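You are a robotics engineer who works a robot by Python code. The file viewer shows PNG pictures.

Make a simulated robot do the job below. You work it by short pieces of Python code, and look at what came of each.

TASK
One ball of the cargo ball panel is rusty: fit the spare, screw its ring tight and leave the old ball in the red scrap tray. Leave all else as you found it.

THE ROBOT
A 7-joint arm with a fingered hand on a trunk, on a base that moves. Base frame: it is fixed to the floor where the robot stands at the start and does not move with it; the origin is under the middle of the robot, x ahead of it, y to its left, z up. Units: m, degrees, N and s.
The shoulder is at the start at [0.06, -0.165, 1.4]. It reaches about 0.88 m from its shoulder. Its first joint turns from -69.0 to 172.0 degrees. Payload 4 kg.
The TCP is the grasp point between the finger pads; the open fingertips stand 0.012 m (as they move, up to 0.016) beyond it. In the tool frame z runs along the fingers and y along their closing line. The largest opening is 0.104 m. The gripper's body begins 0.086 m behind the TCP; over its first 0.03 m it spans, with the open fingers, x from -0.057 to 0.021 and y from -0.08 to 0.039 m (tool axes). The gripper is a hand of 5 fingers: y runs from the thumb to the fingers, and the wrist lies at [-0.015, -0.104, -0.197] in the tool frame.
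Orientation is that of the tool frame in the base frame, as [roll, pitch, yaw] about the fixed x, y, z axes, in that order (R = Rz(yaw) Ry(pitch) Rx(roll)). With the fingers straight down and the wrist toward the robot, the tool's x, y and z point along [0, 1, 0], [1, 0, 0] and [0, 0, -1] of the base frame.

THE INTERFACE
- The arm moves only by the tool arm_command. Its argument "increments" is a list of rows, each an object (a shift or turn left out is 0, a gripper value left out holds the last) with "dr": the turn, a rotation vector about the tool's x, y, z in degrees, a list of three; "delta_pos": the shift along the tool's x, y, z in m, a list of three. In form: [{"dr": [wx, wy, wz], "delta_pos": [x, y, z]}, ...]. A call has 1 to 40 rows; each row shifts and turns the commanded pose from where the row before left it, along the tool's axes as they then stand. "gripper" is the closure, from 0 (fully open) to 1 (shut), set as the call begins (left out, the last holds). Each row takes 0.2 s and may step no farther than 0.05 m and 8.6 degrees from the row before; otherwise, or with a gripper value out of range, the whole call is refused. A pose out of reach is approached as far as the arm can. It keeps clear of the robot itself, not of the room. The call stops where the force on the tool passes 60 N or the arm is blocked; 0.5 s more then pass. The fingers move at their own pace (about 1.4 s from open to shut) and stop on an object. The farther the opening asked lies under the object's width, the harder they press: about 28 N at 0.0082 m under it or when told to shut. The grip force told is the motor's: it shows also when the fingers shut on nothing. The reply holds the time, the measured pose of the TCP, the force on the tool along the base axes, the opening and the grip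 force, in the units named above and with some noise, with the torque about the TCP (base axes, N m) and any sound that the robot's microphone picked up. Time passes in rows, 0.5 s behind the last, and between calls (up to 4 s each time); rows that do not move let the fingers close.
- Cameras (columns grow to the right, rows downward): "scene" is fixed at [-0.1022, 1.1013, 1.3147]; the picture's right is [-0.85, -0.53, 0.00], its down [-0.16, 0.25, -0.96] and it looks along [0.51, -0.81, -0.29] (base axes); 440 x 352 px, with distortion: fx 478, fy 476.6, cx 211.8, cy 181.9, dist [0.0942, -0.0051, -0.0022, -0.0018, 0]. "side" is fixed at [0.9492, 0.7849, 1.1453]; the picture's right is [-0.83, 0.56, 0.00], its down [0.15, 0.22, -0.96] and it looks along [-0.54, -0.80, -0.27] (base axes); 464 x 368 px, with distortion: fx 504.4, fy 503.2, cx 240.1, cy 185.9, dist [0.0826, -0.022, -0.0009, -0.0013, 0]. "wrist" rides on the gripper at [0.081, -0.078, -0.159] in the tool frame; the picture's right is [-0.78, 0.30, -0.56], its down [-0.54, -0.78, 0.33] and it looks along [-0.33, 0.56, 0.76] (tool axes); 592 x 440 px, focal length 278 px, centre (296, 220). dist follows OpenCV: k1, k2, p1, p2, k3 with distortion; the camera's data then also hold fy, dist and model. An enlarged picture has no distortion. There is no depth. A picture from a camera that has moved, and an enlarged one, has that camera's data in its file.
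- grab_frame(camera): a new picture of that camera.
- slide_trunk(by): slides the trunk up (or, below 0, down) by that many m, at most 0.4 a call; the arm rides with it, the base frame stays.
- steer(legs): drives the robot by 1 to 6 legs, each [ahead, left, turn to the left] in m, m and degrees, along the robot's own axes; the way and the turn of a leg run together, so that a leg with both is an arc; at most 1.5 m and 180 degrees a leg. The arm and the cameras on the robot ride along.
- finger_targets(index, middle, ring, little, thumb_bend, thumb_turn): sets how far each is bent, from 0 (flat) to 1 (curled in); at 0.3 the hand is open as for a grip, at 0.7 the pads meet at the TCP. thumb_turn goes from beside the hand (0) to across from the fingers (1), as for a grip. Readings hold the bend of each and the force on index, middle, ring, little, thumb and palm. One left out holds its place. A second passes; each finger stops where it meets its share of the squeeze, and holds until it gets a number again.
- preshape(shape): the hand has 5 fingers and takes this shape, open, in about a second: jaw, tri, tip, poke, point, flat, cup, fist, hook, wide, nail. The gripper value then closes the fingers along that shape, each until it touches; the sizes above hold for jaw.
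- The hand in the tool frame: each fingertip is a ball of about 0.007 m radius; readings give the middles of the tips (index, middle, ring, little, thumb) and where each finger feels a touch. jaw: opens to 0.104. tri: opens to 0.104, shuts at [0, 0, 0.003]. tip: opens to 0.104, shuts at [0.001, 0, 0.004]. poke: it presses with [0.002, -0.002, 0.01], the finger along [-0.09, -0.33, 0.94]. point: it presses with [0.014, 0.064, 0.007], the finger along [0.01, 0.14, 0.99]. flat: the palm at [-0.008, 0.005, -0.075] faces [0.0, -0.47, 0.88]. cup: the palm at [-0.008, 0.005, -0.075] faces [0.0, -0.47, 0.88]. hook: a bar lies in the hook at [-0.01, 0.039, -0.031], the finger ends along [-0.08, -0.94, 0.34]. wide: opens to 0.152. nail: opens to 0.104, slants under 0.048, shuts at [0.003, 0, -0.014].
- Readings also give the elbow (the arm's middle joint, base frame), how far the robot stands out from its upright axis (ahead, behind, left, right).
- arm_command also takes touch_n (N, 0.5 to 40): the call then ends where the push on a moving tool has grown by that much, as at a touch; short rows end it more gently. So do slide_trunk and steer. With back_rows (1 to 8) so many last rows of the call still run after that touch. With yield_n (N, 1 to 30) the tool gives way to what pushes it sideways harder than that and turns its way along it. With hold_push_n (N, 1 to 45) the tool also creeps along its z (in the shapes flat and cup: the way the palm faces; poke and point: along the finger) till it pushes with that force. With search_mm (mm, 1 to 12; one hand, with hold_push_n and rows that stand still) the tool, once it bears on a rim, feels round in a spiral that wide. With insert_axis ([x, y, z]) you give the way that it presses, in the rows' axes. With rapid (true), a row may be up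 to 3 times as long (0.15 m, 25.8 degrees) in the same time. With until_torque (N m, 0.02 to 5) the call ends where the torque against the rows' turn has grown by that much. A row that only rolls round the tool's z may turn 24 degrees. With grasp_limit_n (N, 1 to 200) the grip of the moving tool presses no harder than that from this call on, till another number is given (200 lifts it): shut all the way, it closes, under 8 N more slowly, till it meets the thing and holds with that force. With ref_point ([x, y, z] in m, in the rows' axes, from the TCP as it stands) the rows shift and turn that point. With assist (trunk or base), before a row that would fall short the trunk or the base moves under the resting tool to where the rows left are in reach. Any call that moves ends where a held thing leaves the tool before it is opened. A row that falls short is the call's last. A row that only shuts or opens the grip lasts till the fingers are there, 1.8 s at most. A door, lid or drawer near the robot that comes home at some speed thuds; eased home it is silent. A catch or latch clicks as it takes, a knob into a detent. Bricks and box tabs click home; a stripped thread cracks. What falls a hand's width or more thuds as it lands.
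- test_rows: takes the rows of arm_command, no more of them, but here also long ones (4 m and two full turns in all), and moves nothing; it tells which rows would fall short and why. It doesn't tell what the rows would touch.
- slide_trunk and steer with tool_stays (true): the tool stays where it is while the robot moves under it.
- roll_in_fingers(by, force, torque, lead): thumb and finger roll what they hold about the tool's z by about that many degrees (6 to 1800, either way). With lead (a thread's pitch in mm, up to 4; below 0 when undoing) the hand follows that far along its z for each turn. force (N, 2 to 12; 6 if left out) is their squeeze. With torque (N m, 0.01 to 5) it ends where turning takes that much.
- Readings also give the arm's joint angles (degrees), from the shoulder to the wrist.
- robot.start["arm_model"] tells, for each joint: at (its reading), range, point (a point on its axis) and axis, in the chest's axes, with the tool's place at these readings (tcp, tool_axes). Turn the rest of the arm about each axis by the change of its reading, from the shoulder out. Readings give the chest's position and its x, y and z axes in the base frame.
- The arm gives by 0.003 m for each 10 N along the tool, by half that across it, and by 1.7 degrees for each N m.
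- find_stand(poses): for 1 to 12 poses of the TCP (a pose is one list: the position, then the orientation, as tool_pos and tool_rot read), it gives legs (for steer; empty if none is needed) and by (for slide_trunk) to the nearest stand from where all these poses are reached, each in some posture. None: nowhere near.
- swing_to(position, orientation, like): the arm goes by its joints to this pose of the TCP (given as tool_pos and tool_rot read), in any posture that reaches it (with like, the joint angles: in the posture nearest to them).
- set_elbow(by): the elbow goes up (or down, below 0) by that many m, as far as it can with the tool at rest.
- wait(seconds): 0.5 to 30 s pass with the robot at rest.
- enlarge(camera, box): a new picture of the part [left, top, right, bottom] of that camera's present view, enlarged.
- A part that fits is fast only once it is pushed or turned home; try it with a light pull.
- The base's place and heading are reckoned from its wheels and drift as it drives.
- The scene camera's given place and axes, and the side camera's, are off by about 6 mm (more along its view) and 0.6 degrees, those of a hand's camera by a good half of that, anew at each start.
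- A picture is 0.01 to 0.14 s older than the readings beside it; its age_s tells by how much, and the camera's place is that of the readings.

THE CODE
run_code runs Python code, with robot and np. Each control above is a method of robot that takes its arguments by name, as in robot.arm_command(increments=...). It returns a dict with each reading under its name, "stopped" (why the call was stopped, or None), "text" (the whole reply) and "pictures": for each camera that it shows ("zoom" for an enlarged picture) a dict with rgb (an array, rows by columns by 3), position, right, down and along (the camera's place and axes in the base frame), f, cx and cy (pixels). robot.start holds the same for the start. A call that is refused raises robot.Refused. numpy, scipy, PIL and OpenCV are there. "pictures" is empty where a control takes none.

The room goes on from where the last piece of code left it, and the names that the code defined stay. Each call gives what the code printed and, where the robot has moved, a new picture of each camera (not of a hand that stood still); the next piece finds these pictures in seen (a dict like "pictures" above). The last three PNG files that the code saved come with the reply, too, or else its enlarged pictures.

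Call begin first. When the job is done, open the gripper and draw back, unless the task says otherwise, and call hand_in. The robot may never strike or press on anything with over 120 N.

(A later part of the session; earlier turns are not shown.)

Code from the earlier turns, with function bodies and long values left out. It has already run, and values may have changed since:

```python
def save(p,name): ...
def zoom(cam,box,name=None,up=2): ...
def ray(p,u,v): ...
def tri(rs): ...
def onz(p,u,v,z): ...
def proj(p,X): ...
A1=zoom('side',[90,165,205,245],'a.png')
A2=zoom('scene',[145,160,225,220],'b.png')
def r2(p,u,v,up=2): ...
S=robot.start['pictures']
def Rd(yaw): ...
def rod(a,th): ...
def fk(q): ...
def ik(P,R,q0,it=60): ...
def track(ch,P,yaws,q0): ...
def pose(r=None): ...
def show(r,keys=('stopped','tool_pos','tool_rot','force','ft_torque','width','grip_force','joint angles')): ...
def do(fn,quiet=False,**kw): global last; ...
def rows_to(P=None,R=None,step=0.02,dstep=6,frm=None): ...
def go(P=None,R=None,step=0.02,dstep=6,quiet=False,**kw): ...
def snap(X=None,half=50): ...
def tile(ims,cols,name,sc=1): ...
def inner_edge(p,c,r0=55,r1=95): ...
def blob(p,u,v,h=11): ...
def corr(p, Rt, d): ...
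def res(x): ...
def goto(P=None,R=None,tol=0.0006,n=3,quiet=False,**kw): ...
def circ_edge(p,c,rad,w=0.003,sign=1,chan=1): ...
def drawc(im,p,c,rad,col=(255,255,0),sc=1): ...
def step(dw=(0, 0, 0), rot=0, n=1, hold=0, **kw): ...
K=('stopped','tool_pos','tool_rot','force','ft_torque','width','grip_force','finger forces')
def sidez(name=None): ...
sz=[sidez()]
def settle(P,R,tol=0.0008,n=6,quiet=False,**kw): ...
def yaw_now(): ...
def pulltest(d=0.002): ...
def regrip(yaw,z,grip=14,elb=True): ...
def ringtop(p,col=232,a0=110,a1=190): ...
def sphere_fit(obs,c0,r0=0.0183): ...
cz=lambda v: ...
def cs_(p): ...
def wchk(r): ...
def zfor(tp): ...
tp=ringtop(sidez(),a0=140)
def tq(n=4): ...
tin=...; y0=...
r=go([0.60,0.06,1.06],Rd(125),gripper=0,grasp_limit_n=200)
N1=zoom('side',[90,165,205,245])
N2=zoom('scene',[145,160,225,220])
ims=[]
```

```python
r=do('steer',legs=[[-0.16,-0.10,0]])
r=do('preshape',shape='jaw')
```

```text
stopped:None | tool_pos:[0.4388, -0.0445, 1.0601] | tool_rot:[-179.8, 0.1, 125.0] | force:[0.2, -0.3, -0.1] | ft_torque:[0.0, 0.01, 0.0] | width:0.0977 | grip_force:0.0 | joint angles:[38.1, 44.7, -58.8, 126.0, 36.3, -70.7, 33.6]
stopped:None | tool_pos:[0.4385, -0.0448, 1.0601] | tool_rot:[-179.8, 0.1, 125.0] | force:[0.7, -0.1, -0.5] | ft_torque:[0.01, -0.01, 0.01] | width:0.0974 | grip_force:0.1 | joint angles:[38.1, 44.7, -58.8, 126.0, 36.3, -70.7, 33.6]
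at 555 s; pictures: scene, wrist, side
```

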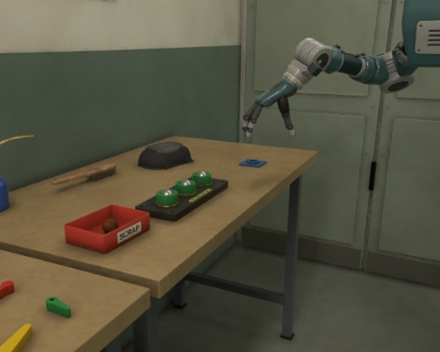

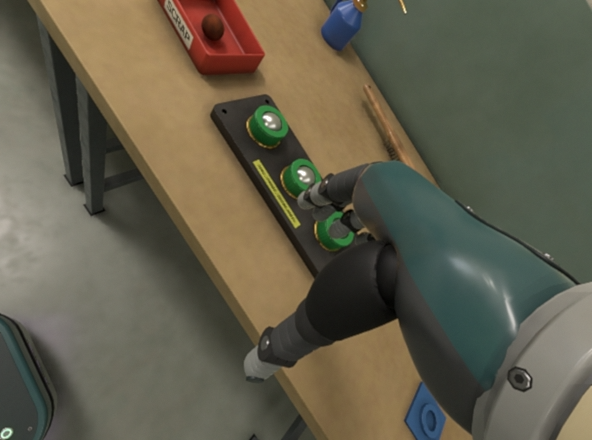

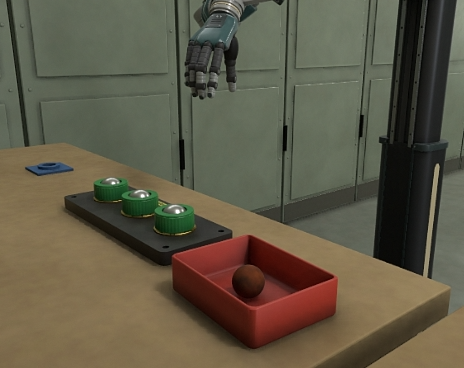

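Request:
hand_in()

```text
Handed in.
```

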